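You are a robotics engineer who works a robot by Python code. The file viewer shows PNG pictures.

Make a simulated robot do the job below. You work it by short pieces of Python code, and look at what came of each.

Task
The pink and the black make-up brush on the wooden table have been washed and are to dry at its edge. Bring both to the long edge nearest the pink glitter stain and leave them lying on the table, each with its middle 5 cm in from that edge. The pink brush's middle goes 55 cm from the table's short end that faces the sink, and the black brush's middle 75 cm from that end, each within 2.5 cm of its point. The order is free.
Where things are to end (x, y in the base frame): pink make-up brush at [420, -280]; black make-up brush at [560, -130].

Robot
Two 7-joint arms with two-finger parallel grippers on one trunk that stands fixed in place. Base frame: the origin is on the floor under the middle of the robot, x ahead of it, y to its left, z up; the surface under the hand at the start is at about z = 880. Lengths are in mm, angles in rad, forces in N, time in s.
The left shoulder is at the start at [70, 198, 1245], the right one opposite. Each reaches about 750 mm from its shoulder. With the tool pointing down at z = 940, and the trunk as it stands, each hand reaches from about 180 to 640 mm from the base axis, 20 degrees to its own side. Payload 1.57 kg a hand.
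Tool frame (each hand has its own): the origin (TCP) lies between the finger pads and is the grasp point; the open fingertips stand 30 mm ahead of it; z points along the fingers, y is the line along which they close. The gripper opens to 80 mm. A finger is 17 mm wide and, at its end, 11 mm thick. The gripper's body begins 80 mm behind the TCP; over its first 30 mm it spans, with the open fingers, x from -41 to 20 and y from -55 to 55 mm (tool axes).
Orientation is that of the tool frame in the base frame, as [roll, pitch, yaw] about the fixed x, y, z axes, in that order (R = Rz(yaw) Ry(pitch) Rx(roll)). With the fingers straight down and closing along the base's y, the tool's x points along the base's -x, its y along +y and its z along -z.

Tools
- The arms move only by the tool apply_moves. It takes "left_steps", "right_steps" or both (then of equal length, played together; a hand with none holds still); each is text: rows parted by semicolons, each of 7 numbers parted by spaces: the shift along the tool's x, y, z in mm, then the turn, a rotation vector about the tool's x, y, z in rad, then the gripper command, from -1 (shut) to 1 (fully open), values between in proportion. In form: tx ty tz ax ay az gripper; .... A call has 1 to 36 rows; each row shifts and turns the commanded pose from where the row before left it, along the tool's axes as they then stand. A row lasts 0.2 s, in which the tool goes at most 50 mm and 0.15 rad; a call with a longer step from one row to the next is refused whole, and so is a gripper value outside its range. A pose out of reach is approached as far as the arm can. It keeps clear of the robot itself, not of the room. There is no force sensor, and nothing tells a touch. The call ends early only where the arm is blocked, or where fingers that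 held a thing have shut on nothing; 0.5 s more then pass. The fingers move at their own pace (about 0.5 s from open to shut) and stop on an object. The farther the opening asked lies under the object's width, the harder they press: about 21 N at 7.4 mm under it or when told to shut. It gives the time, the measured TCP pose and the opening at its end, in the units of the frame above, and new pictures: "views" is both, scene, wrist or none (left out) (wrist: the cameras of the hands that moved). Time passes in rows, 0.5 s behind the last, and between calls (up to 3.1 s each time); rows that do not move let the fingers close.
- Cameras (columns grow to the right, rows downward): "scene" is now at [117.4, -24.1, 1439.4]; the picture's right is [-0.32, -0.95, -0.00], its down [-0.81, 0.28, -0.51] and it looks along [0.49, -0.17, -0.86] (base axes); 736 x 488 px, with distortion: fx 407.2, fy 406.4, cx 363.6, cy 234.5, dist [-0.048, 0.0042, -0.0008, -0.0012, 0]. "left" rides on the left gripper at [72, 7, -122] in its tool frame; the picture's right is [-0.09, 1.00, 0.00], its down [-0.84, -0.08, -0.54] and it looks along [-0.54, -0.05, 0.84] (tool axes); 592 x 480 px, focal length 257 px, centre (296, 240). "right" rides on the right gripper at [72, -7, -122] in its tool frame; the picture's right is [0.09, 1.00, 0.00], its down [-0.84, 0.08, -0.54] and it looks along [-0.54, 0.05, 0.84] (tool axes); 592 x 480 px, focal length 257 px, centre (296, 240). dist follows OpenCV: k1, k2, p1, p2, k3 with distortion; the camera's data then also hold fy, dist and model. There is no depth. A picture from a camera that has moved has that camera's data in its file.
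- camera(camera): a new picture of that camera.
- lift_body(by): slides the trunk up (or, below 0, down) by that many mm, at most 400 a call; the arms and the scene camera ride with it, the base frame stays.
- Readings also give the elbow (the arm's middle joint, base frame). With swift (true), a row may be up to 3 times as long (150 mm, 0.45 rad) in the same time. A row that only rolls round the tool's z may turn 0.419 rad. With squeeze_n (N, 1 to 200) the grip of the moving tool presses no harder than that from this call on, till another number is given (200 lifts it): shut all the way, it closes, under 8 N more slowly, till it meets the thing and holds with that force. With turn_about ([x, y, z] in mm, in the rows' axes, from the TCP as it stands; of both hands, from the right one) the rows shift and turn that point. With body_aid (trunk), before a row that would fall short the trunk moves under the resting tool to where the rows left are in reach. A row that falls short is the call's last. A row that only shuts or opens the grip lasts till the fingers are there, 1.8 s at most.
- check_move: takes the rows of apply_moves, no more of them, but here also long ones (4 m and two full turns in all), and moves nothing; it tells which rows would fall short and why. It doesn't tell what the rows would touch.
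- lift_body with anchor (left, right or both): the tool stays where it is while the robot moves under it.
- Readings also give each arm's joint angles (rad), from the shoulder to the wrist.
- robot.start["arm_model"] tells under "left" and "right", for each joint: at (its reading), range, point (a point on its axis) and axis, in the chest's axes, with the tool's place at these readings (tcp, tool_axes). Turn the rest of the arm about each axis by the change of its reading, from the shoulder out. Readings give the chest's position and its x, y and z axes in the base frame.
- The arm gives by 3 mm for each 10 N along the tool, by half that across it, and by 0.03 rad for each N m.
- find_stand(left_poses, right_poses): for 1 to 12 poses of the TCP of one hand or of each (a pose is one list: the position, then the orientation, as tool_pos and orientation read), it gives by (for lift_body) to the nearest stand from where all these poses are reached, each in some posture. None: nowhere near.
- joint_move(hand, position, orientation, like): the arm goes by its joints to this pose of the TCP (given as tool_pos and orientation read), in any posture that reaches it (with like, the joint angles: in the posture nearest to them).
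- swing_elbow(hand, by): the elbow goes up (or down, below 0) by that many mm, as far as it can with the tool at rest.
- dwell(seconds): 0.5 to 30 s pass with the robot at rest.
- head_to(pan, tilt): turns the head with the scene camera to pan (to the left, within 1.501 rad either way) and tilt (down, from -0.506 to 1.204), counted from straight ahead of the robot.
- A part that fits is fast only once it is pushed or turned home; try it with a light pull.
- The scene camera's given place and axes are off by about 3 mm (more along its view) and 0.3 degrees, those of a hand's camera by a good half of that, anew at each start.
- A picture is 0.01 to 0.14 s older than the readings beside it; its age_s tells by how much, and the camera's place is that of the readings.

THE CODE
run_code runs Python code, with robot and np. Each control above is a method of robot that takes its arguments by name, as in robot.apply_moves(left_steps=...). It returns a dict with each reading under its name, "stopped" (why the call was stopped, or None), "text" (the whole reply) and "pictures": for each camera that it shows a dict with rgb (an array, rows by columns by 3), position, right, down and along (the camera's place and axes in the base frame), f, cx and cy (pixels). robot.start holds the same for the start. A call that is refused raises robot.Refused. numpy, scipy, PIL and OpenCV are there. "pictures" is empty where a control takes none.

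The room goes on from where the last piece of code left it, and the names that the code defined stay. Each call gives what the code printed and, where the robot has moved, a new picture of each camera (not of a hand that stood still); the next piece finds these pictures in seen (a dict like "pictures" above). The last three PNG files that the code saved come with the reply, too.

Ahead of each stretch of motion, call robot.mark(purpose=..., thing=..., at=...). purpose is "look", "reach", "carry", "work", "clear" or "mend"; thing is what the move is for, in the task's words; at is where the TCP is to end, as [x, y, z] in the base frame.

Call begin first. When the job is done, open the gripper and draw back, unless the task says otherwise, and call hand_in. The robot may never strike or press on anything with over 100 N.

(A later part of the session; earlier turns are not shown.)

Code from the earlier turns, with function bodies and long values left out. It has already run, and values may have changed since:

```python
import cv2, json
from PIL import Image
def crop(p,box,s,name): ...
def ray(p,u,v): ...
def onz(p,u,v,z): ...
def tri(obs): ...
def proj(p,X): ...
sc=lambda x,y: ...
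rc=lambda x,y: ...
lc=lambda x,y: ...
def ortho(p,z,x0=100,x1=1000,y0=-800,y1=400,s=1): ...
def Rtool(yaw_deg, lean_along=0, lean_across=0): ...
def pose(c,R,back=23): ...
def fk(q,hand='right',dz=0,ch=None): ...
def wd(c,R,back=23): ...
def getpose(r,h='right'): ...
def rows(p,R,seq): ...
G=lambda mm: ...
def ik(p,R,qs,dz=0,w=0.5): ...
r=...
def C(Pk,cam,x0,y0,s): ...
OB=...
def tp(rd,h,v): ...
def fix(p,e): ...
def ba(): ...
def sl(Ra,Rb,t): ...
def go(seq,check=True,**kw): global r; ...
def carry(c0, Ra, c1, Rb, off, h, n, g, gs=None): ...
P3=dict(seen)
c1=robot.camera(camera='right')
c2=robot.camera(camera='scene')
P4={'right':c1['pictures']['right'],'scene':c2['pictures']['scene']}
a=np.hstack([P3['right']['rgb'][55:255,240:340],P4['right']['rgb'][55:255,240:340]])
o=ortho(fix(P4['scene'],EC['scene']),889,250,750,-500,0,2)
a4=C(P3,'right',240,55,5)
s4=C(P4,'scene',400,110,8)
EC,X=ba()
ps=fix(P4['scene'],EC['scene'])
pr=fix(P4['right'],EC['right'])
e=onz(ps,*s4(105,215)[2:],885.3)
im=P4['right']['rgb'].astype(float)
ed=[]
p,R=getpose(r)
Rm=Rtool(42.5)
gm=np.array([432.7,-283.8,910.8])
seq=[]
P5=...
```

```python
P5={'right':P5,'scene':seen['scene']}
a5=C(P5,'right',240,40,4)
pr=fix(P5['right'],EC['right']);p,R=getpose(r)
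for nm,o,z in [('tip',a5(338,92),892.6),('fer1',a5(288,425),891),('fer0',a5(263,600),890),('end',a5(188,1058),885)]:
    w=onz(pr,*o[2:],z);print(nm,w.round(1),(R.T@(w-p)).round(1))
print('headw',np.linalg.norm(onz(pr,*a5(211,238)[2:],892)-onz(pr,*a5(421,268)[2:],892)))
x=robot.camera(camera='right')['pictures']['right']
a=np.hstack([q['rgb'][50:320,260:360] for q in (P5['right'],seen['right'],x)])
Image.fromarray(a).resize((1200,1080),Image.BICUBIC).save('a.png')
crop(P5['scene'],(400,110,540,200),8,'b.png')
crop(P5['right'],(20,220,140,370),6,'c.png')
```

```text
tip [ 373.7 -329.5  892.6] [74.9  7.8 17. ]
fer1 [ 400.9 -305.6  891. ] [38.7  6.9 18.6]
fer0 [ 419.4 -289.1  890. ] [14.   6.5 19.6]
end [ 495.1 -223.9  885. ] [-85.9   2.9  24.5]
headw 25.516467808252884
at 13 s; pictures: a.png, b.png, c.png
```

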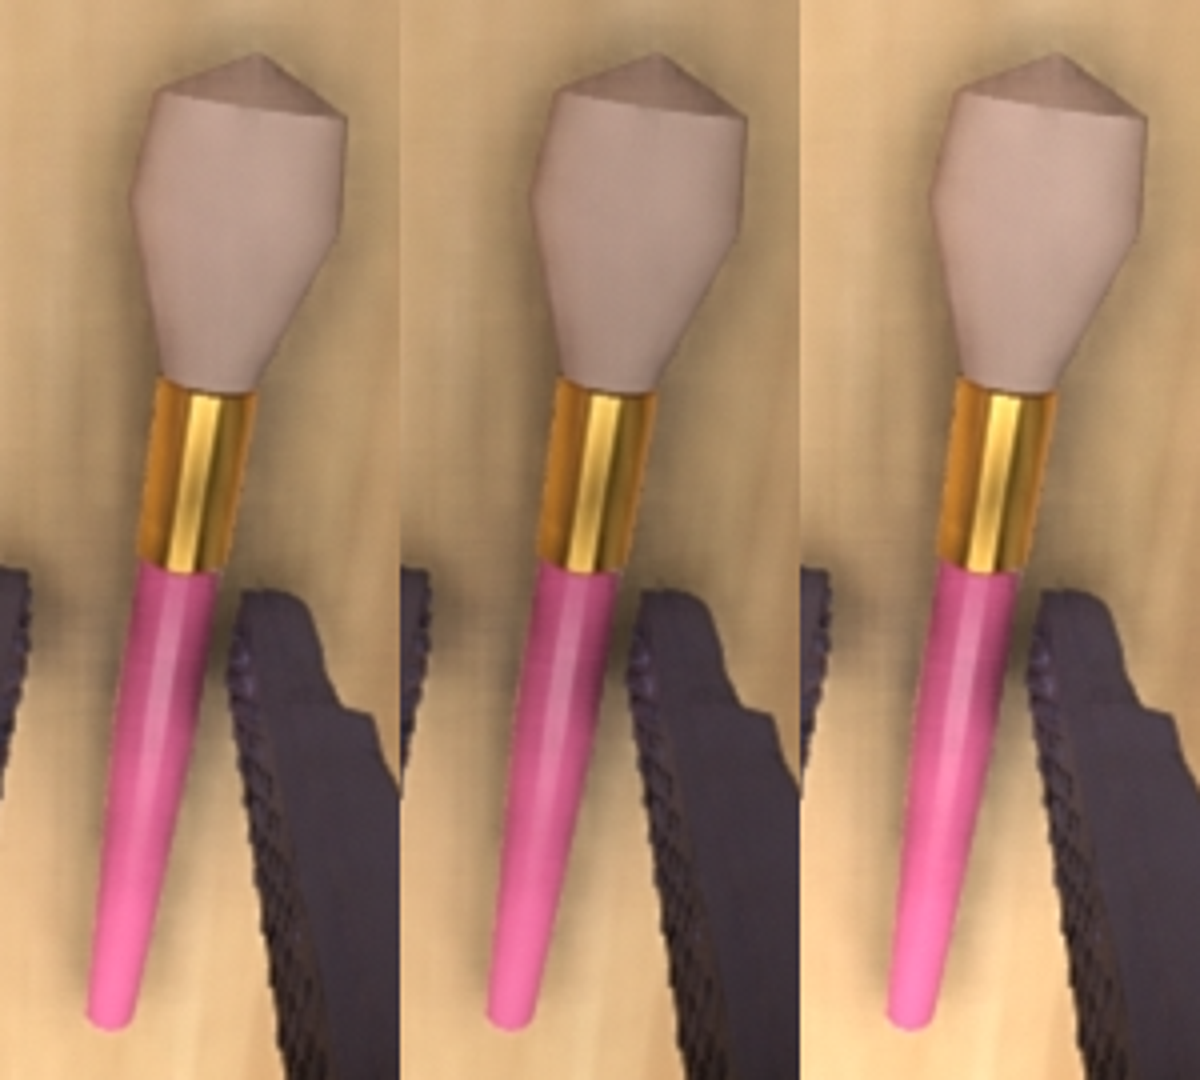

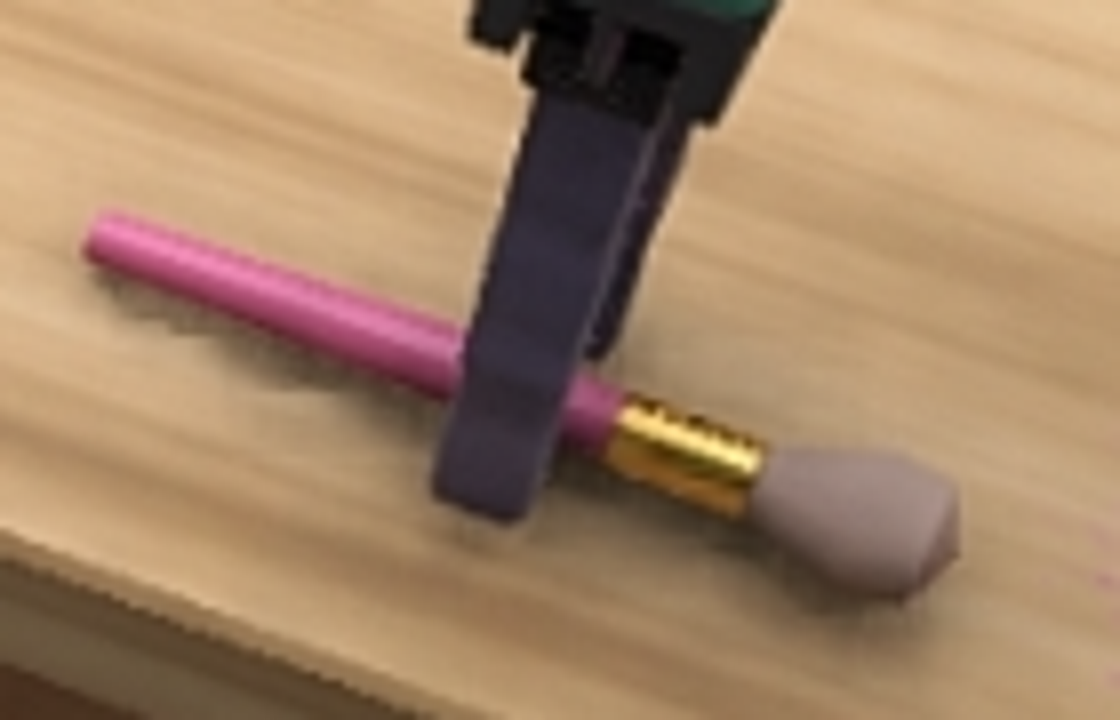

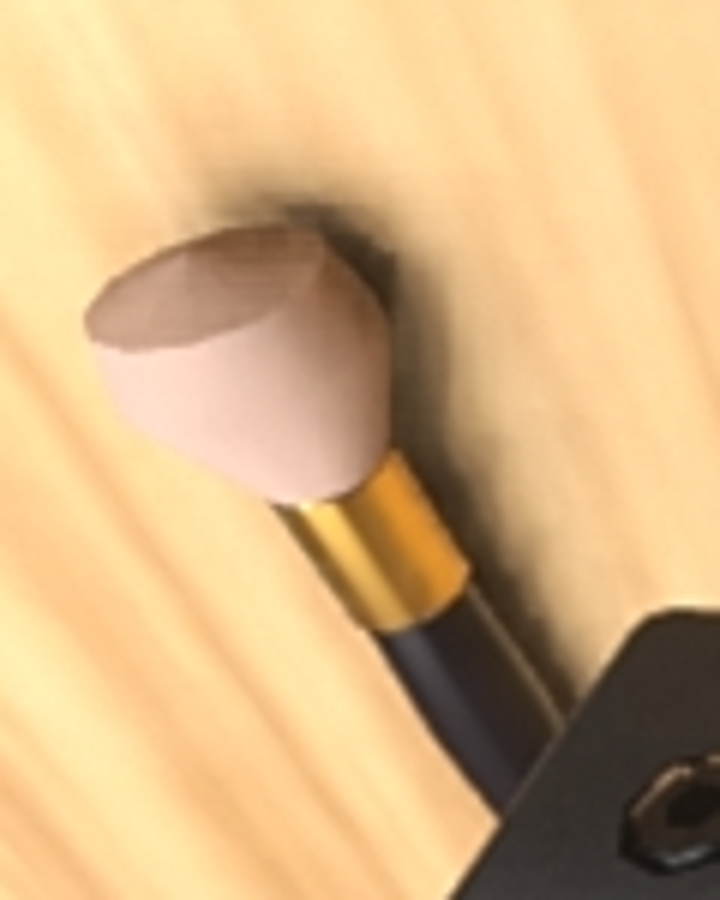

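```python
c4=C(P4,'right',20,220,6);c5=C(P5,'right',20,220,6)
OB['b_fer1']+=[c4(283,351),c5(334,478)];OB['b_fer0']+=[c4(358,477),c5(416,598)];OB['b_tip']+=[c5(188,256)]
EC,X=ba()
p,R=getpose(r);Rm=Rtool(41.1);gm=p+R@[0,5.7,0]+[0,0,.5]
robot.mark(purpose='mend',thing='pink make-up brush',at=[float(x) for x in gm.round()])
go([((p+gm)/2,sl(R,Rm,.5),G(28)),(gm,Rm,G(22)),(gm,Rm,-1),(gm,Rm,-1)],squeeze_n=10)
P6=robot.camera(camera='right')['pictures'];R6=r
crop(P6['right'],(240,40,350,320),4,'a.png')
```

```text
rms 0.8086315253718135
scene [ 1.1653e+00  1.1739e+00  2.9409e+00 -1.8000e-03 -2.9000e-03 -2.1000e-03]
right [ 2.3498e+00  7.0080e-01  2.0188e+00  2.6000e-03  2.8000e-03 -4.0000e-04]
left [-2.5741e+00 -4.0180e-01  2.9914e+00 -3.3000e-03  4.0000e-03  1.2000e-03]
b_end [ 694.5 -252.8  883. ] [1.7 0.8 1.7]
b_fer0 [ 626.1 -322.6  888.1] [0.6 0.4 0.9]
b_fer1 [ 607.  -340.6  890.6] [0.6 0.4 0.8]
b_tip [ 582.8 -366.   892.3] [0.5 0.4 0.8]
p_end [ 601.8 -395.   885.3] [0.5 0.5 0.8]
p_fer0 [ 564.6 -487.8  890.2] [0.5 0.4 1. ]
p_fer1 [ 555.4 -511.1  890.8] [0.5 0.4 1. ]
stain [ 346.6 -404.3  878.9] [0.9 1.4 2.5]
corner [918.6 294.2 873.9] [3.7 2.9 2.7]
q_tip [ 377.3 -335.7  891.7] [0.4 0.4 1.3]
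q_fer1 [ 403.7 -310.9  889.8] [0.5 0.4 1.3]
q_fer0 [ 421.9 -293.9  889.8] [0.6 0.4 1.2]
{'stopped': None, 'clock': 15.5, 'right_tool_pos': [430.8, -278.9, 910.9], 'right_orientation': [3.14, 0.002, -2.425], 'right_finger_gap': 10.5, 'right_joint angles': [0.892, 1.112, -0.721, 1.66, -1.84, 1.806, 2.817], 'right_elbow': [182.1, -414.2, 1060.8], 'chest position': [3.4, -0.3, 1124.3]}
err [0.7 1.2 0.8] [ 0.003 -0.    -0.001]
at 15 s; pictures: scene, right, a.png
```

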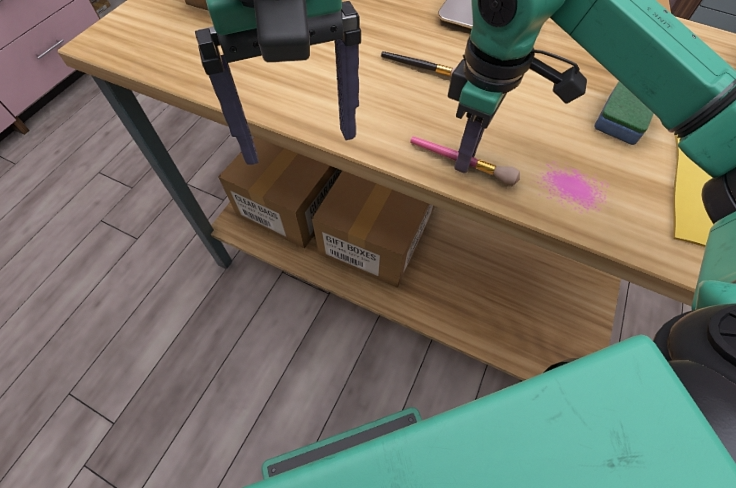

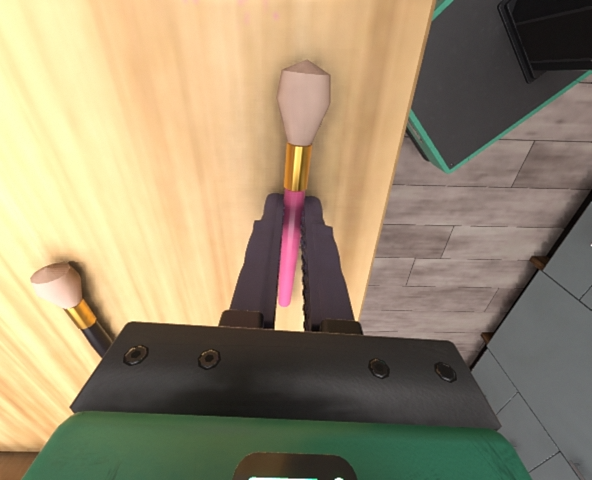

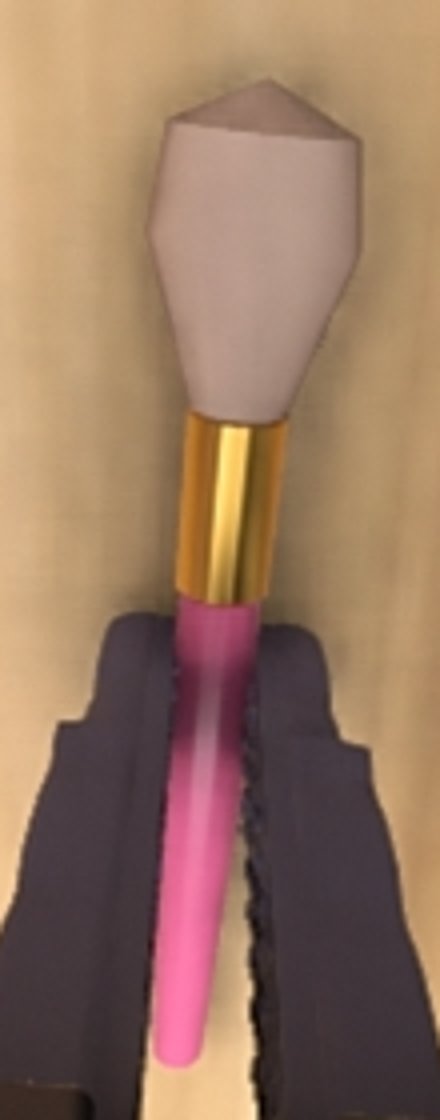

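```python
p,R=getpose(r);Rm=Rtool(45.5);gm=np.array([414.8,-280.2,910.7])
seq=[]
for t,z in [(.1,915),(.4,917.5),(.75,917),(.95,914),(1,911.7),(1,910.7)]:
    q=p+(gm-p)*t;q[2]=z;seq.append((q,sl(R,Rm,t),-1))
robot.mark(purpose='mend',thing='pink make-up brush',at=[415,-280,911])
go(seq)
P7=robot.camera(camera='right')['pictures'];R7=r
a=np.hstack([q['right']['rgb'][50:320,245:345] for q in (P6,P7)])
Image.fromarray(a).resize((800,1080),Image.BICUBIC).save('a.png')
```

```text
{'stopped': None, 'clock': 17.8, 'right_tool_pos': [415.6, -281.7, 910.7], 'right_orientation': [3.141, -0.003, -2.347], 'right_finger_gap': 10.5, 'right_joint angles': [0.857, 1.173, -0.71, 1.731, -1.801, 1.791, 2.765], 'right_elbow': [170.2, -423.4, 1065.9], 'chest position': [3.5, -0.3, 1124.3]}
err [ 0.8 -1.5  0. ] [-0.002  0.003  0.   ]
at 18 s; pictures: scene, right, a.png
```

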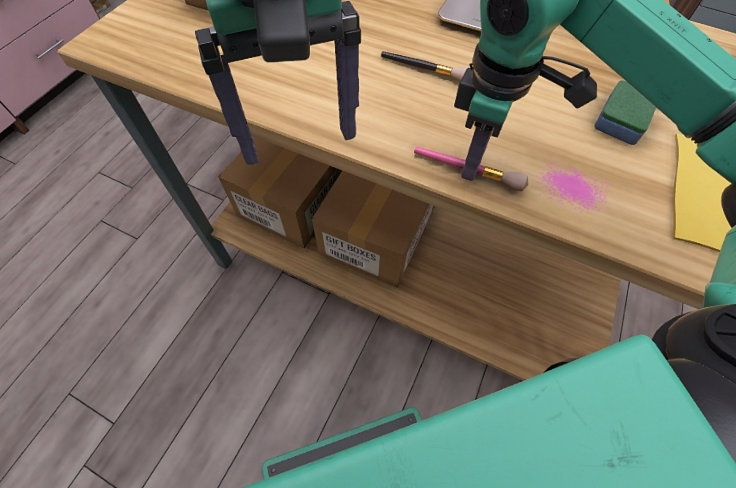

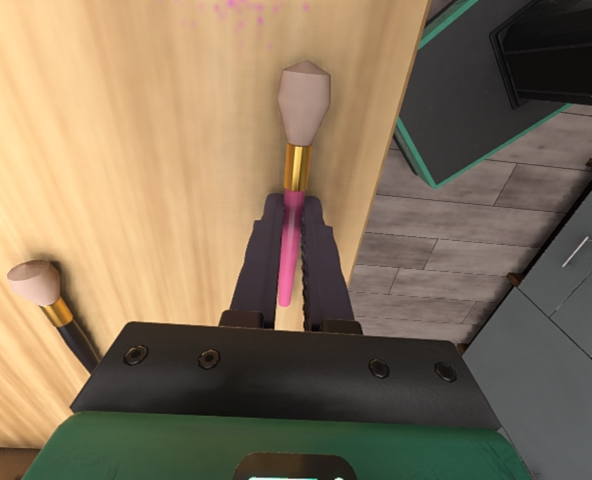

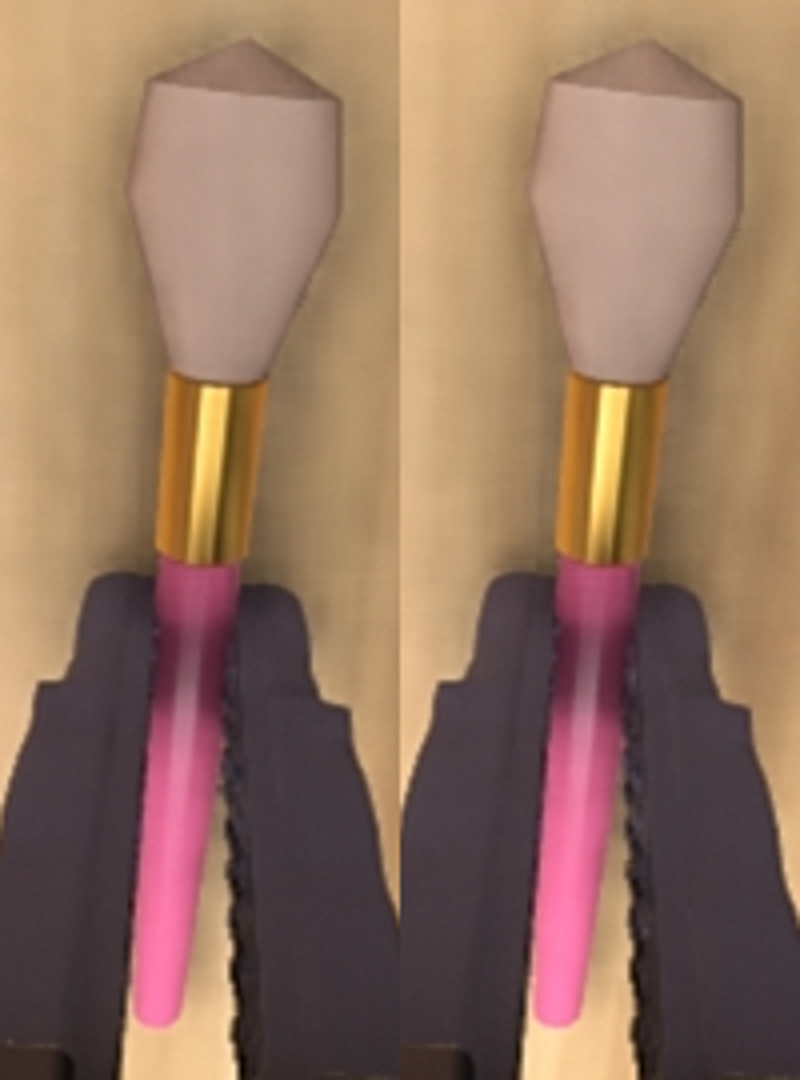

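```python
p,R=getpose(r)
robot.mark(purpose='clear',thing='pink make-up brush',at=[416,-282,911])
go([(p,R,G(15)),(p,R,G(28))],check=False)
P8=robot.camera(camera='right')['pictures']
a=np.hstack([q['right']['rgb'][50:320,245:345] for q in (P7,P8)])
Image.fromarray(a).resize((800,1080),Image.BICUBIC).save('a.png')
# plan the black brush
ub=np.array([694.5-582.8,-252.8+366.0]);ub/=np.linalg.norm(ub);yb=np.degrees(np.arctan2(ub[1],ub[0]));print(yb)
cb=np.r_[np.array([626.0,-322.2])+13*ub,888.8]
p,R=getpose(r)
for la,lx in [(25,0),(28,0),(30,0),(32,0),(35,0),(25,3),(28,2),(20,5)]:
    Rb=Rtool(yb,la,lx);ob=np.array([2,0,24.]);g=cb-Rb@ob
    low=min((g+Rb@[sx,sy,30])[2] for sx in(-8.5,8.5) for sy in(-22,22))
    print(la,lx,g.round(1),round(low,1),wd(g,Rb,0),robot.check_move(right_steps=rows(p,R,[(p+[0,0,40],R,0),(g+[-12,-6,35],Rb,0),(g,Rb,0)]))['text'])
```

```text
{'stopped': None, 'clock': 18.5, 'right_tool_pos': [416.0, -281.8, 910.7], 'right_orientation': [-3.137, 0.002, -2.346], 'right_finger_gap': 28.4, 'right_joint angles': [0.855, 1.176, -0.709, 1.735, -1.801, 1.784, 2.765], 'right_elbow': [169.2, -421.5, 1066.4], 'chest position': [3.5, -0.3, 1124.3]}
err [ 0.4 -0.1  0. ] [-0.    -0.007  0.001]
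45.38213603793493
25 0 [ 629.3 -318.9  911.4] 880.6 (np.float64(530.0), np.float64(-142.1)) every row is in reach
28 0 [ 628.5 -319.7  910.9] 880.5 (np.float64(525.5), np.float64(-147.4)) every row is in reach
30 0 [ 627.9 -320.3  910.6] 880.4 (np.float64(522.7), np.float64(-151.3)) every row is in reach
32 0 [ 627.4 -320.8  910.2] 880.3 (np.float64(520.1), np.float64(-155.5)) every row is in reach
35 0 [ 626.6 -321.6  909.6] 880.2 (np.float64(516.3), np.float64(-162.2)) every row is in reach
25 3 [ 628.4 -318.   911.4] 879.5 (np.float64(519.8), np.float64(-142.4)) every row is in reach
28 2 [ 627.9 -319.2  910.9] 879.7 (np.float64(518.9), np.float64(-147.6)) every row is in reach
20 5 [ 629.2 -316.   911.9] 879.1 (np.float64(520.9), np.float64(-135.3)) every row is in reach
at 19 s; pictures: scene, right, a.png
```

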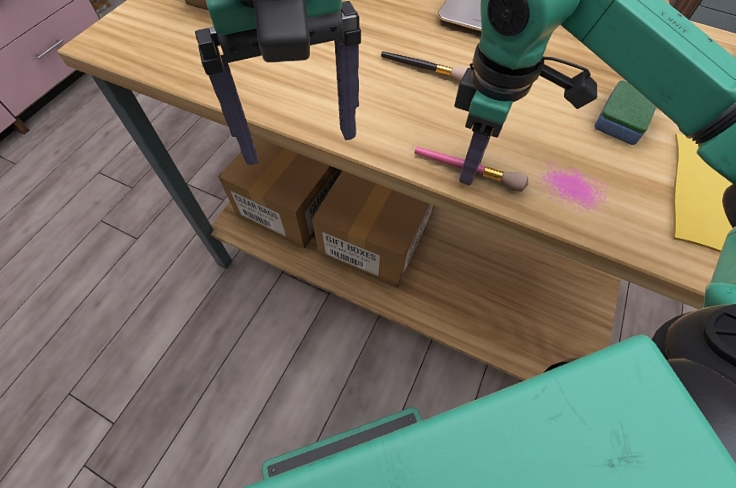

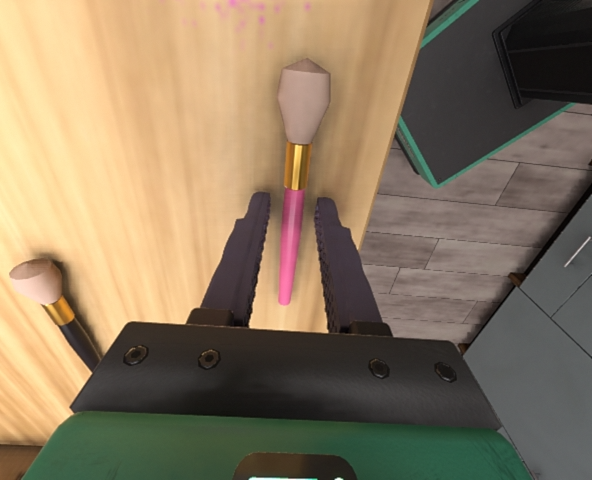

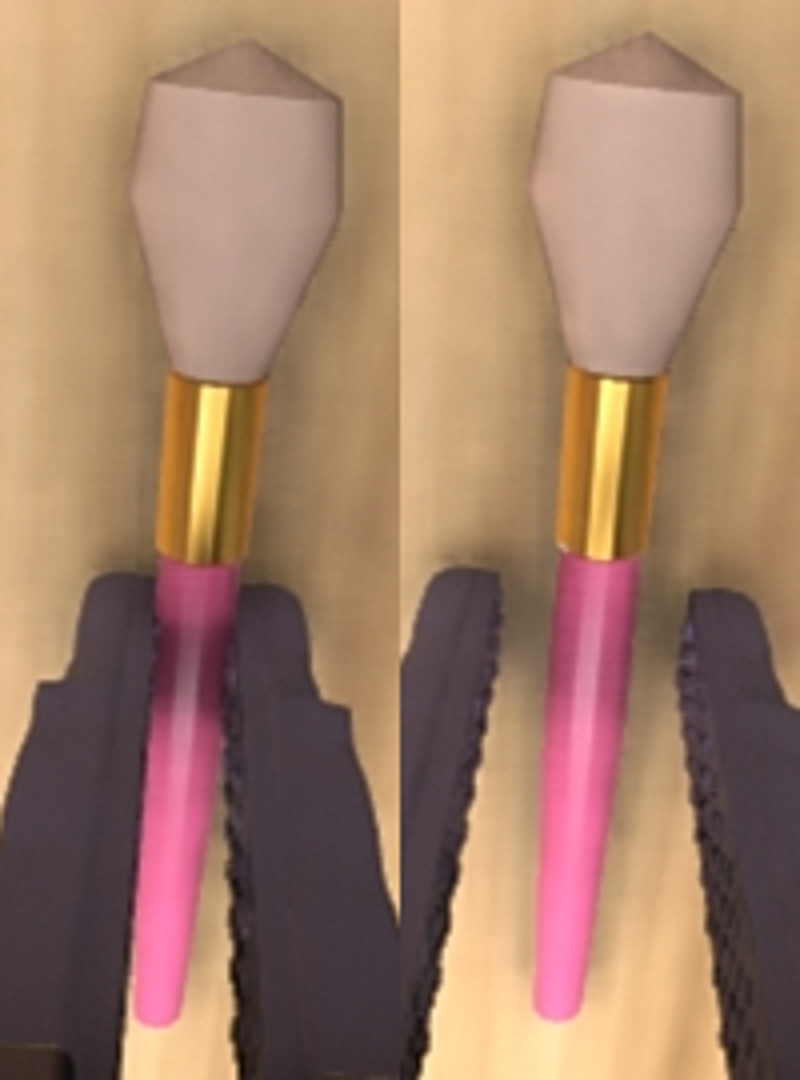

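```python
def arc(pa,Ra,pb,Rb,h,n,gf):
    # quintic Bezier: leaves and arrives vertically
    from math import comb
    pa=np.array(pa,float);pb=np.array(pb,float)
    K=[pa,pa+[0,0,.7*h],pa+[0,0,h],pb+[0,0,h],pb+[0,0,.7*h],pb];seq=[]
    for i in range(1,n+1):
        s=i/n;t=.5*s+.5*(3*s*s-2*s**3)
        w=[comb(5,k)*t**k*(1-t)**(5-k) for k in range(6)]
        seq.append((sum(a*b for a,b in zip(w,K)),sl(Ra,Rb,sum(w[3:])),gf(s)))
    return seq
Rb=Rtool(yb,28,.5);gb=cb-Rb@np.array([2,0,24.])+[0,0,-.3]
p,R=getpose(r)
seq=arc(p,R,gb,Rb,50,15,lambda s:G(34))
print(np.array([s[0] for s in seq]).round())
robot.mark(purpose='reach',thing='black make-up brush',at=[float(x) for x in gb.round()])
go(seq)
P9={c:robot.camera(camera=c)['pictures'][c] for c in('right','scene')};R9=r
crop(P9['right'],(240,0,350,330),3,'a.png');crop(P9['scene'],(360,20,560,200),5,'b.png')
```

```text
[[ 416. -282.  917.]
 [ 417. -282.  925.]
 [ 422. -283.  933.]
 [ 432. -285.  940.]
 [ 450. -288.  946.]
 [ 475. -292.  950.]
 [ 506. -298.  953.]
 [ 539. -304.  953.]
 [ 570. -309.  950.]
 [ 595. -314.  946.]
 [ 612. -317.  940.]
 [ 622. -319.  933.]
 [ 627. -319.  925.]
 [ 628. -320.  917.]
 [ 628. -320.  911.]]
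{'stopped': None, 'clock': 21.9, 'right_tool_pos': [627.6, -319.0, 910.6], 'right_orientation': [-3.132, 0.488, -2.342], 'right_finger_gap': 34.2, 'right_joint angles': [1.213, 0.648, -0.637, 0.518, -1.894, 1.405, 2.03], 'right_elbow': [274.8, -333.1, 1072.7], 'chest position': [2.0, -0.4, 1124.5]}
err [-0.7  0.6 -0. ] [-0.     0.001  0.003]
at 22 s; pictures: scene, right, a.png, b.png
```

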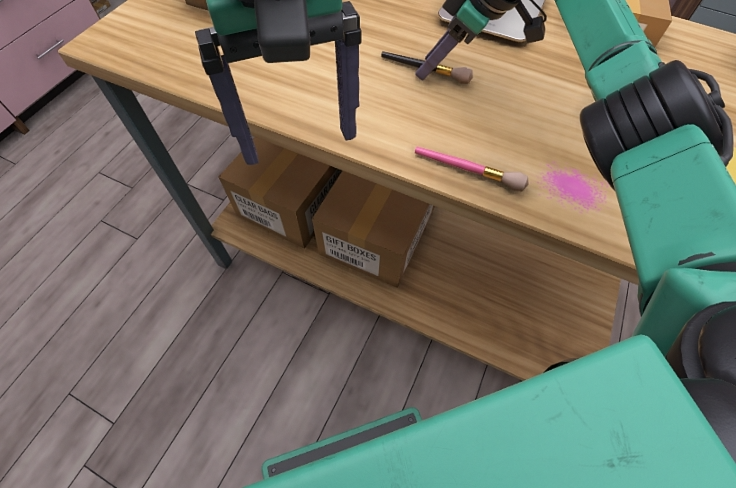

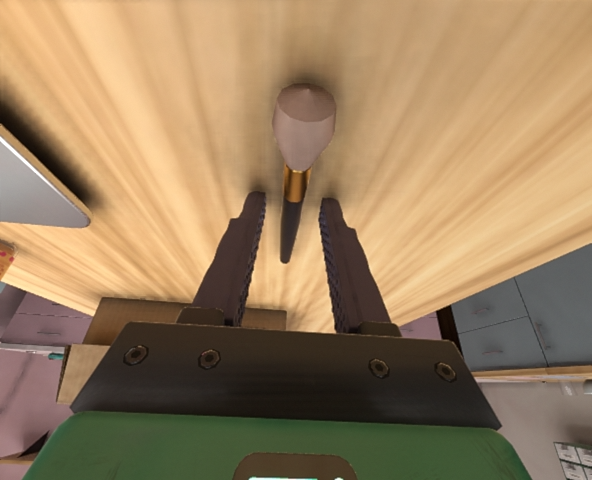

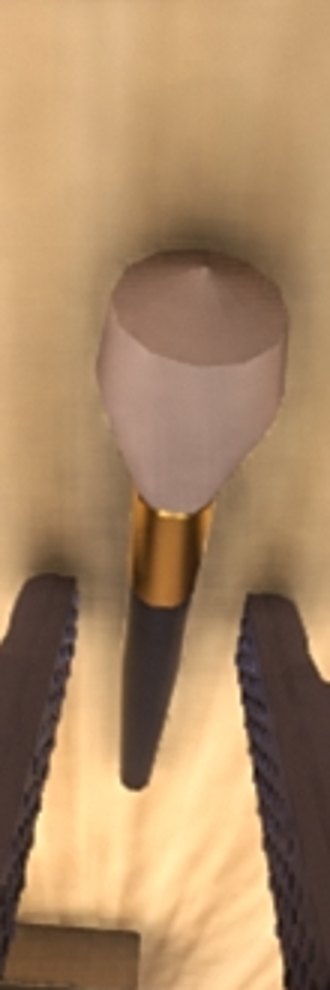

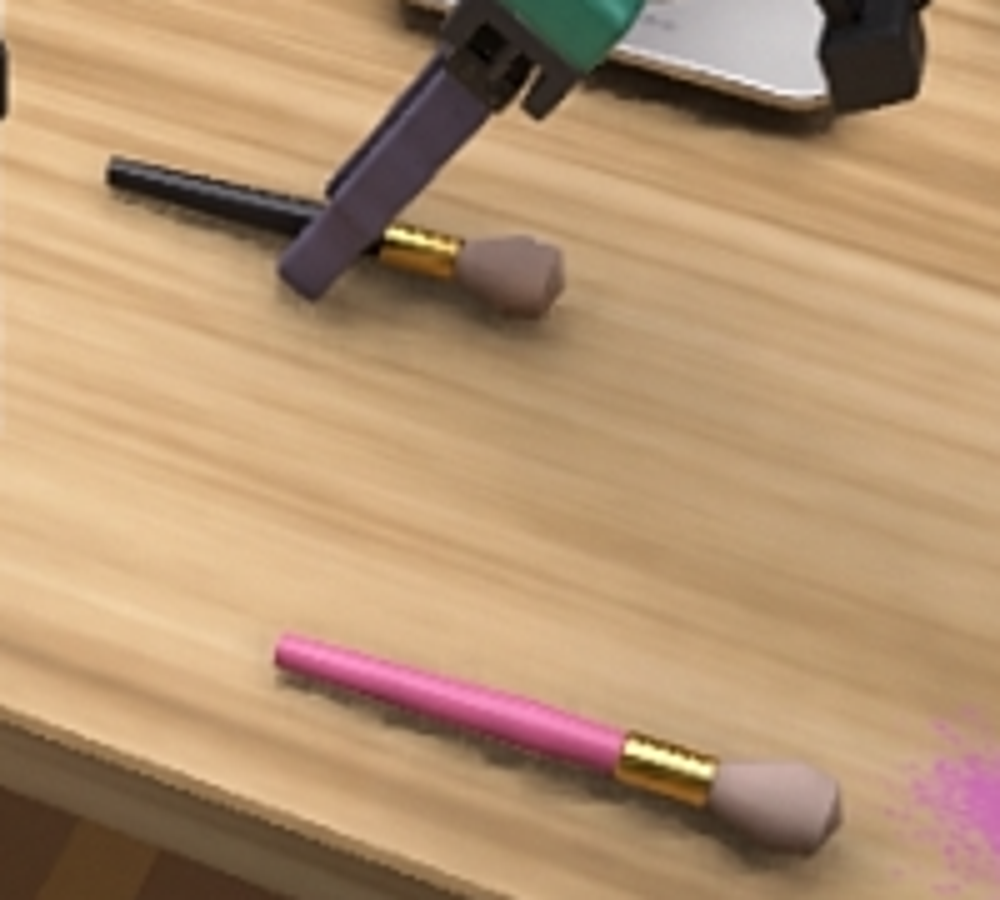

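```python
p,R=getpose(r);dl=np.array([-78.7,174.5,0])
ck=robot.check_move(right_steps=rows(p,R,arc(p,R,p+dl,R,24,13,lambda s:-1)))['text'];print(ck)
go([(p,R,G(20)),(p,R,-1),(p,R,-1)],check=False,squeeze_n=10)
PA=robot.camera(camera='right')['pictures'];RA=r
if 'every row' in ck and 9<r['right_finger_gap']<11.6:
    p,R=getpose(r)
    robot.mark(purpose='carry',thing='black make-up brush',at=[float(x) for x in (p+dl).round()])
    go(arc(p,R,p+dl,R,24,13,lambda s:-1))
    PB=robot.camera(camera='right')['pictures']
    a=np.hstack([q['right']['rgb'][50:320,245:345] for q in (P9,PA,PB)])
    Image.fromarray(a).resize((1200,1080),Image.BICUBIC).save('a.png')
```

```text
every row is in reach
{'stopped': None, 'clock': 24.0, 'right_tool_pos': [626.9, -320.8, 910.4], 'right_orientation': [-3.14, 0.488, -2.346], 'right_finger_gap': 10.6, 'right_joint angles': [1.225, 0.639, -0.637, 0.49, -1.894, 1.41, 2.016], 'right_elbow': [272.9, -331.8, 1073.2], 'chest position': [1.9, -0.4, 1124.3]}
err [-0.7 -1.8 -0.2] [ 0.005  0.005 -0.   ]
{'stopped': None, 'clock': 26.9, 'right_tool_pos': [549.5, -145.3, 910.7], 'right_orientation': [-3.138, 0.487, -2.346], 'right_finger_gap': 10.6, 'right_joint angles': [0.922, 0.752, -0.719, 1.443, -1.92, 1.384, 2.773], 'right_elbow': [239.2, -356.4, 1021.4], 'chest position': [2.3, -0.8, 1124.4]}
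err [1.3 1.  0.3] [-0.002 -0.001 -0.001]
at 27 s; pictures: scene, right, a.png
```

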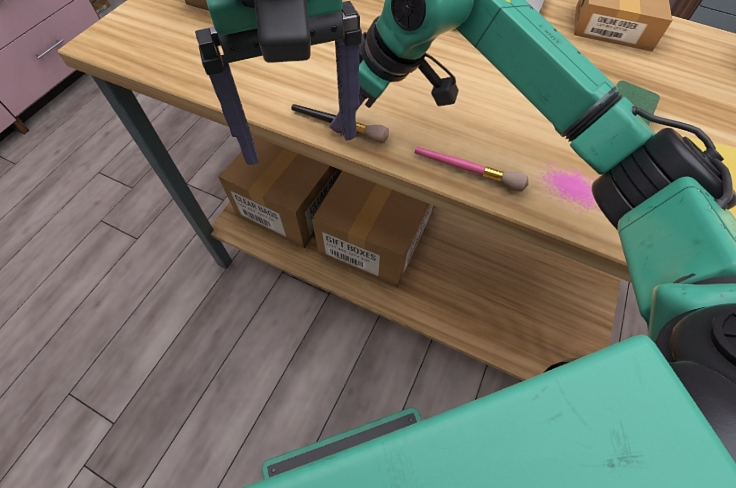

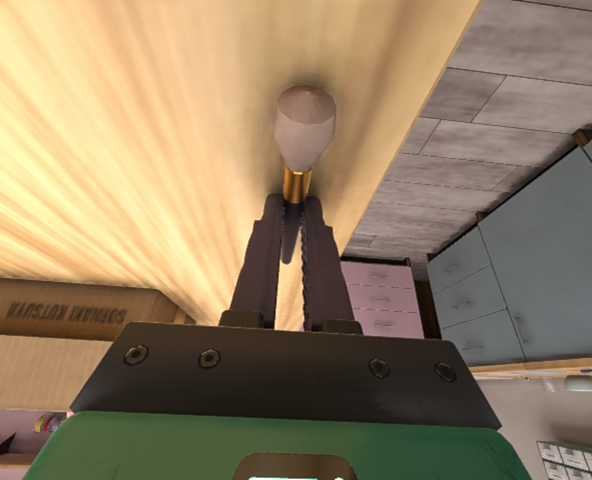

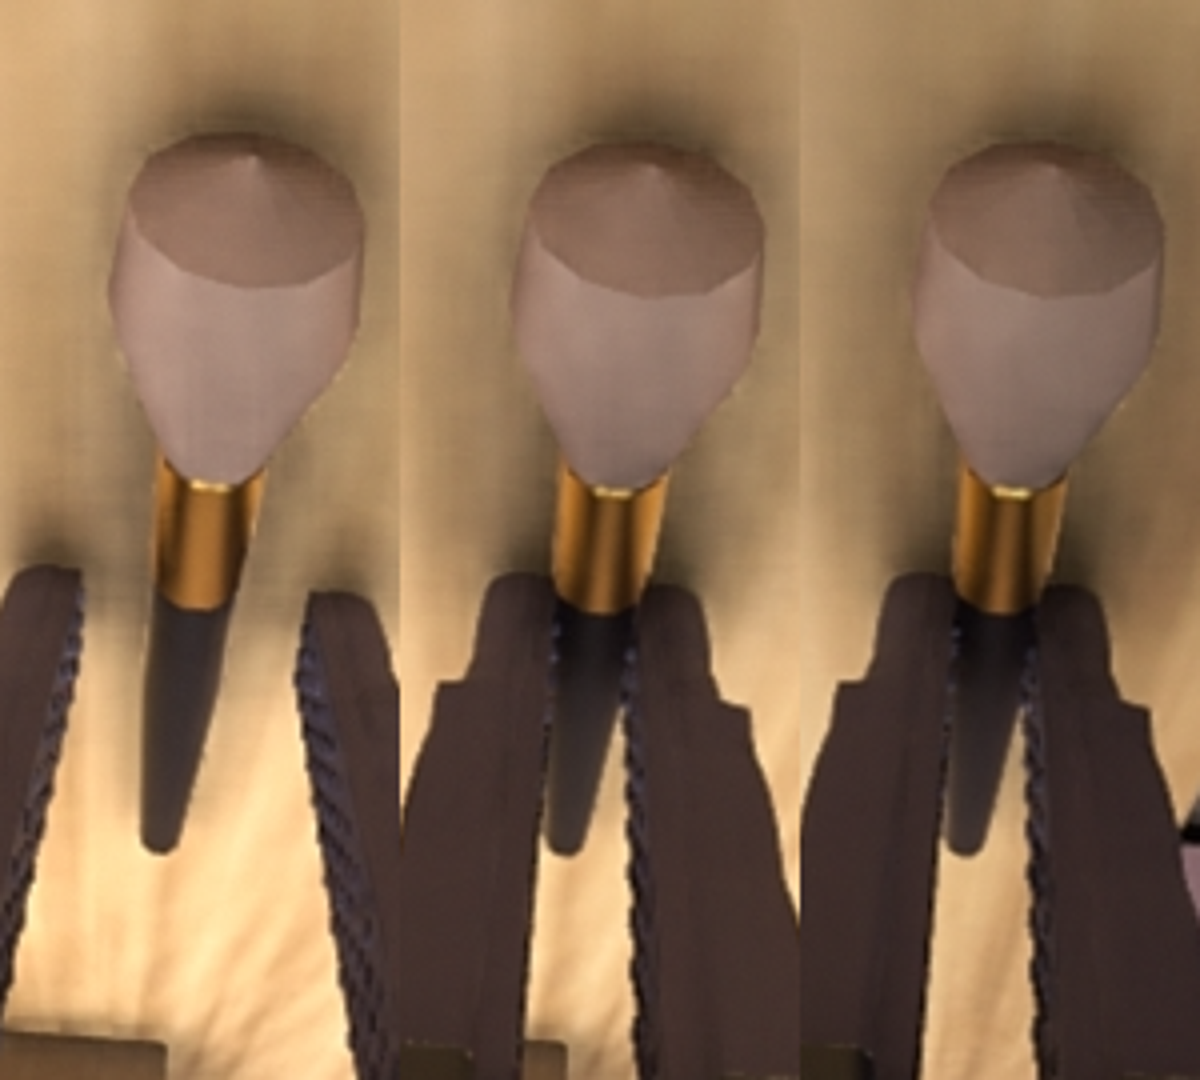

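```python
p,R=getpose(r);end=p+[0,-50,115]
robot.mark(purpose='clear',thing='black make-up brush',at=[float(x) for x in end.round()])
go([(p,R,G(15)),(p,R,G(30))],check=False)
PC=robot.camera(camera='scene')['pictures']
if r['right_finger_gap']>26:
    p,R=getpose(r)
    go([(p+d,R,G(g)) for d,g in [([0,0,6],30),([0,0,20],36),([0,-3,42],55),([0,-12,67],80),([0,-26,90],80),([0,-41,107],80),([0,-50,115],80)]])
PD=robot.camera(camera='scene')['pictures']
a=np.vstack([q['scene']['rgb'][90:200,280:540] for q in (PC,PD)])
Image.fromarray(a).resize((1300,1100),Image.BICUBIC).save('a.png')
o=ortho(fix(PD['scene'],EC['scene']),889,250,750,-500,0,2)
for x,y in [(420,-280),(560,-130)]: cv2.circle(o,(2*(0-y),2*(750-x)),50,(255,0,0),1)
Image.fromarray(o).save('b.png')
```

```text
{'stopped': None, 'clock': 28.0, 'right_tool_pos': [549.3, -146.9, 911.1], 'right_orientation': [-3.135, 0.485, -2.347], 'right_finger_gap': 29.4, 'right_joint angles': [0.925, 0.752, -0.721, 1.443, -1.925, 1.389, 2.777], 'right_elbow': [238.2, -353.1, 1026.5], 'chest position': [3.5, -2.3, 1125.4]}
err [-0.2 -1.6  0.4] [-0.003 -0.    -0.002]
{'stopped': None, 'clock': 29.7, 'right_tool_pos': [549.8, -194.6, 1024.2], 'right_orientation': [-3.14, 0.484, -2.348], 'right_finger_gap': 79.9, 'right_joint angles': [1.155, 0.801, -0.639, 1.365, -1.819, 1.646, 2.717], 'right_elbow': [246.6, -364.7, 1071.7], 'chest position': [3.9, -2.1, 1125.4]}
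err [ 0.5  2.3 -1.9] [0.002 0.004 0.001]
at 30 s; pictures: scene, right, a.png, b.png
```

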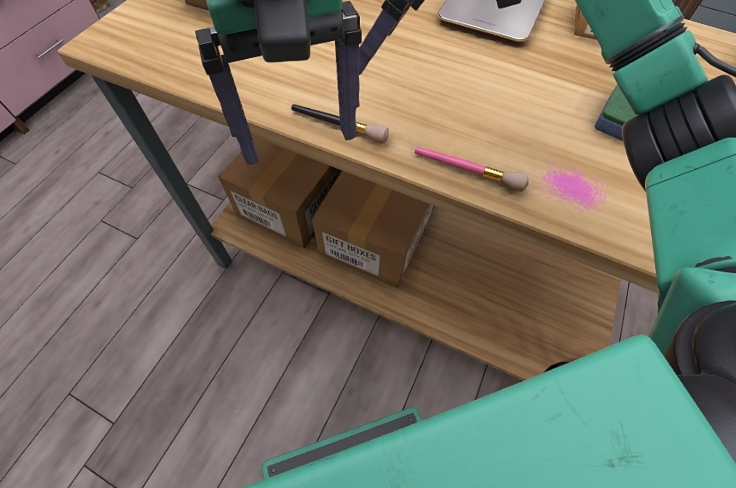

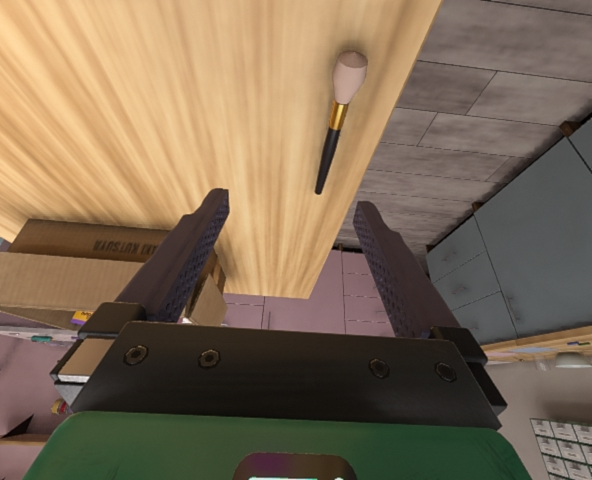

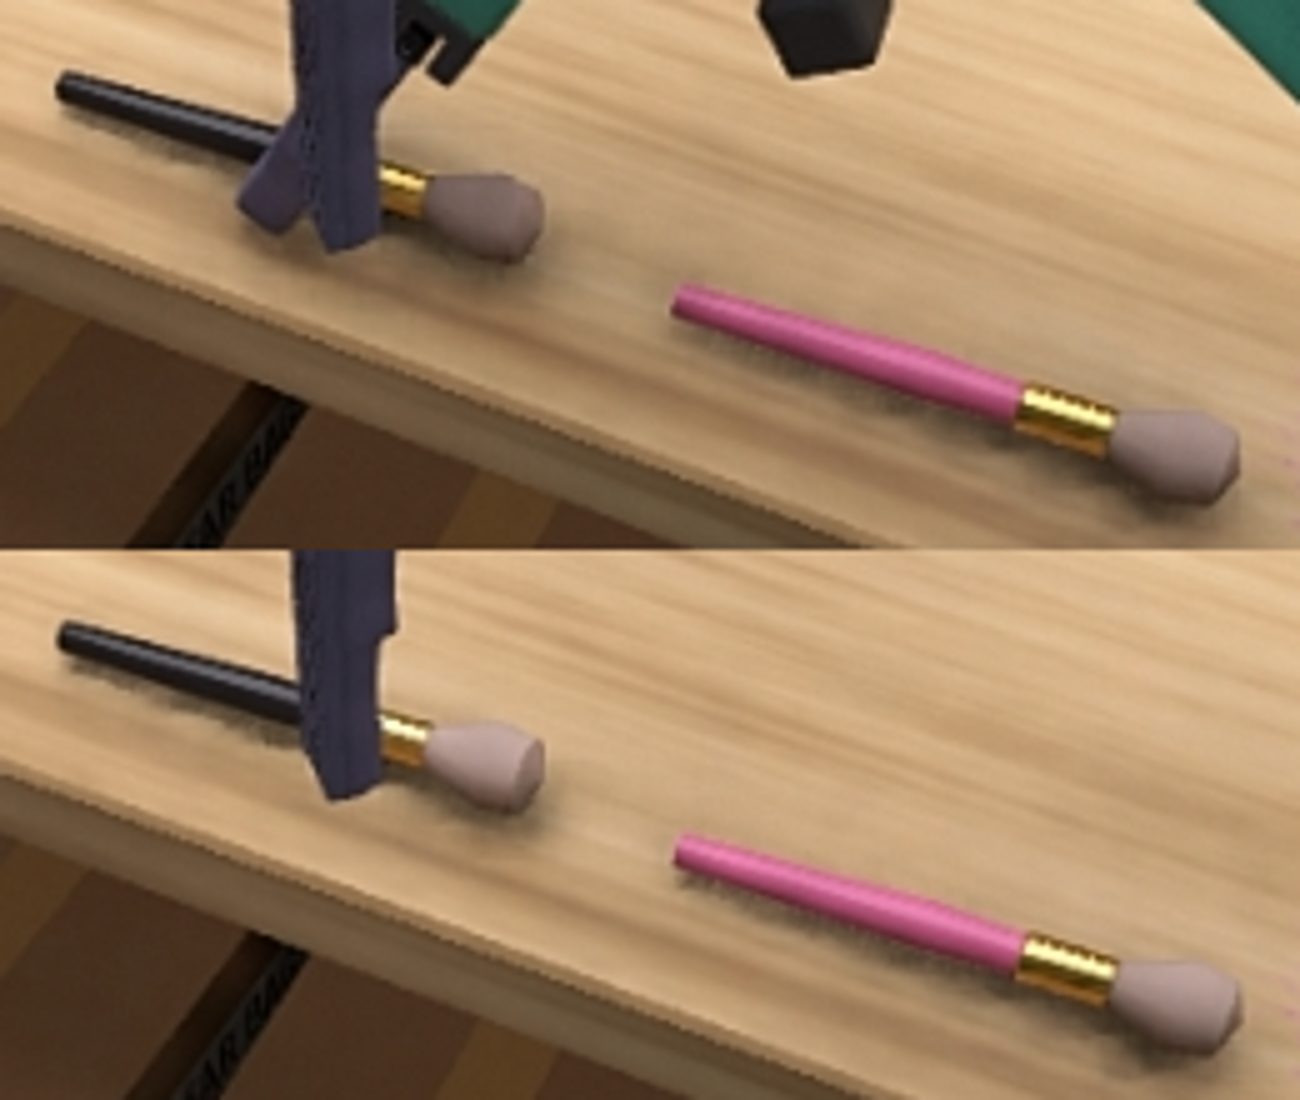

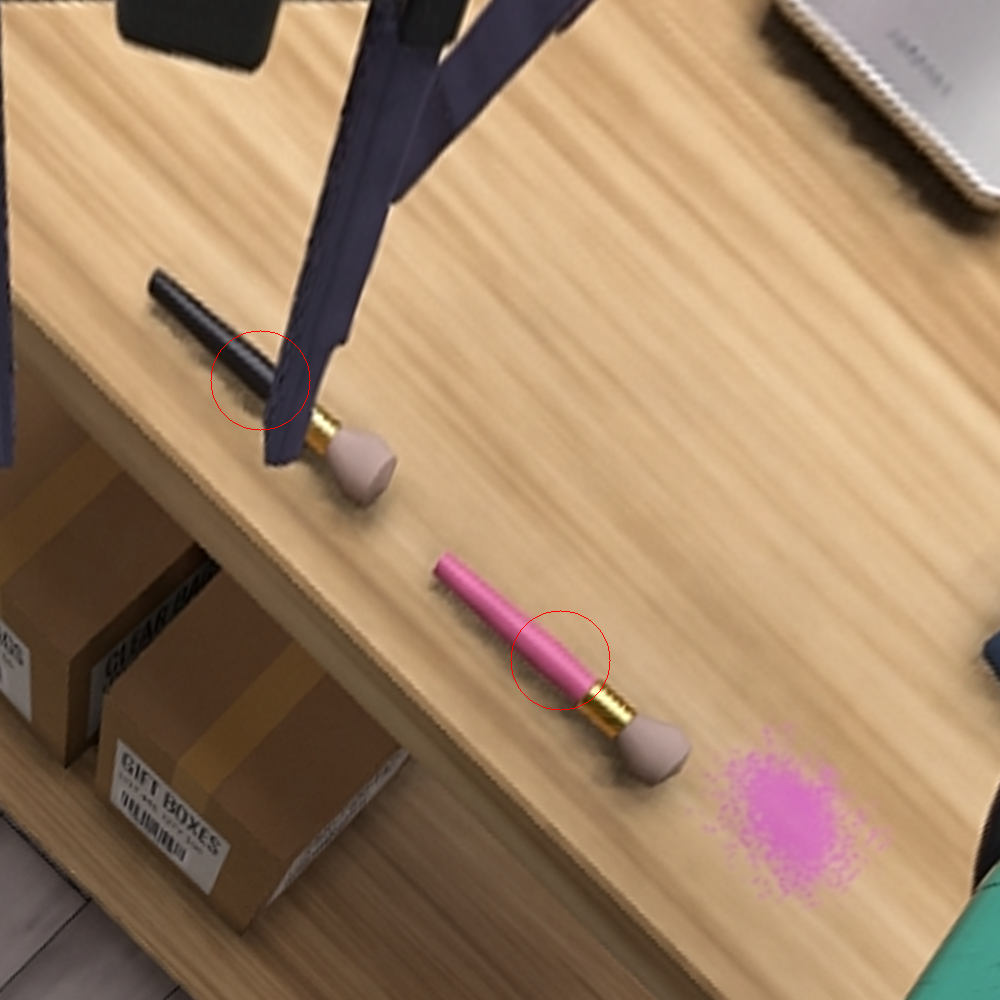

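```python
A=robot.camera(camera='right')['pictures']['right']
r=robot.dwell(seconds=2)
B=robot.camera(camera='right')['pictures']['right']
for q in (A,B):
    im=q['rgb'][95:135,325:355].astype(float);w=(im[...,2]<.35*im[...,0])&(im[...,0]>70)
    v,u=np.nonzero(w);print('ferrule',u.mean()+325,v.mean()+95,onz(fix(q,EC['right']),u.mean()+325,v.mean()+95,890).round(1))
ps=fix(PD['scene'],EC['scene']);f=lambda x,y,z:onz(ps,280+x/5-.5,90+(y-550)/5-.5,z)
for nm,a,b in [('black',f(62,636,884.5),f(542,778,892.5)),('pink',f(680,850,884.5),f(1241,1018,892.5))]:
    m=(a+b)/2;print(nm,m.round(1),'from edge',round((m[0]-m[1]-623.3)/2**.5,1))
Image.fromarray(np.hstack([q['rgb'][40:210,300:400] for q in (A,B)])).resize((1200,1020),Image.BICUBIC).save('a.png')
```

```text
ferrule 336.63675213675214 115.76923076923077 [ 538.6 -155.8  890. ]
ferrule 337.39130434782606 115.91304347826087 [ 538.6 -156.   890. ]
black [ 559.4 -134.1  888.5] from edge 49.7
pink [ 418.  -279.6  888.5] from edge 52.6
at 32 s; pictures: scene, a.png
```

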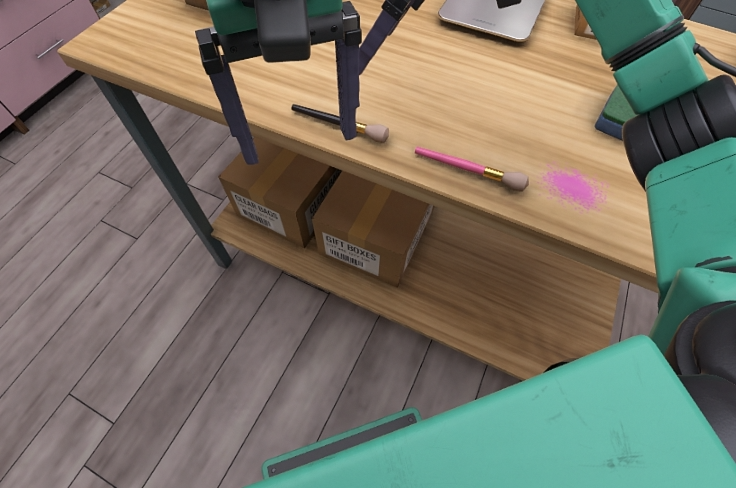

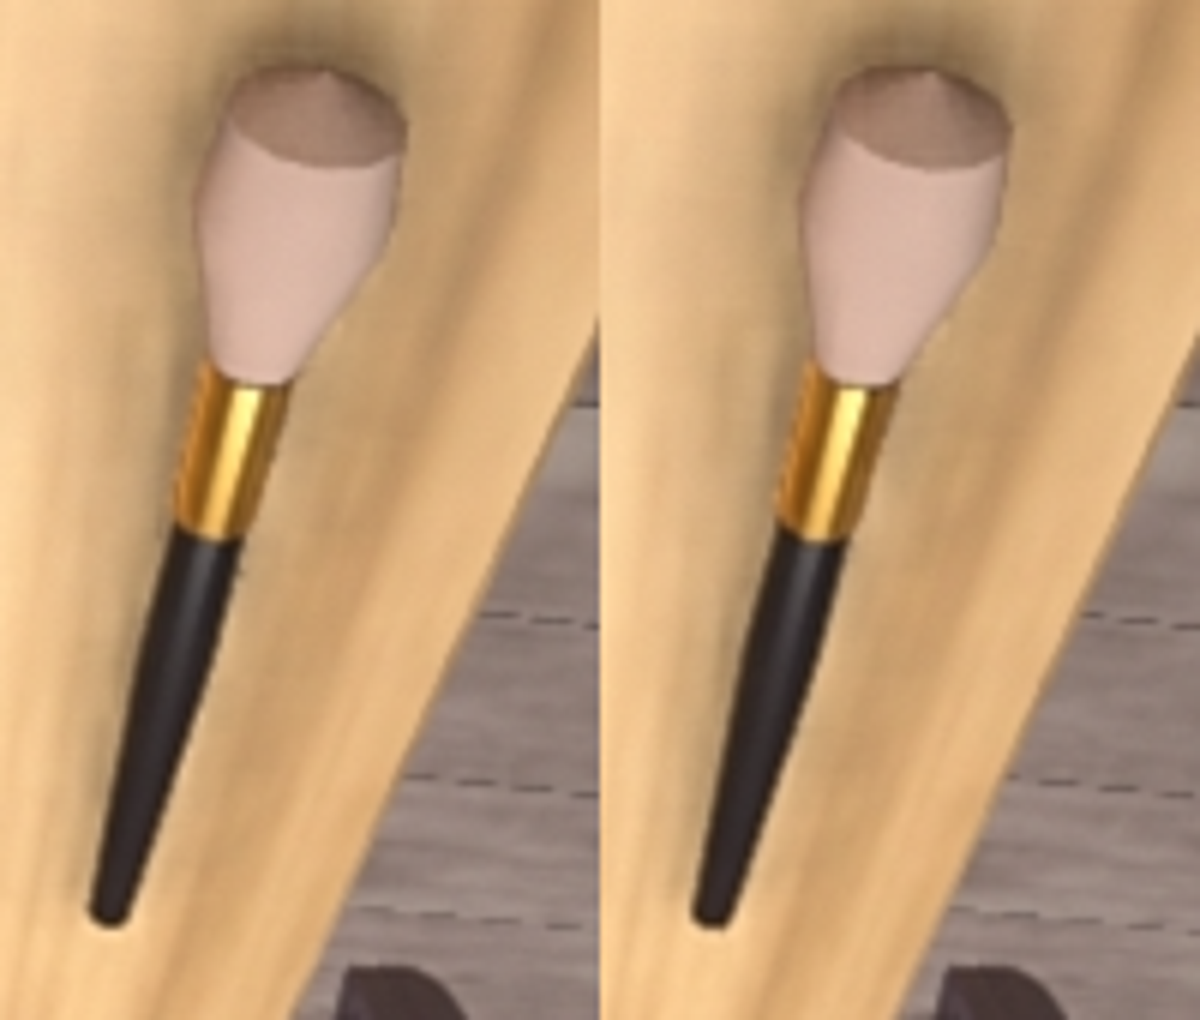

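Request:
hand_in()

```text
Handed in.
```

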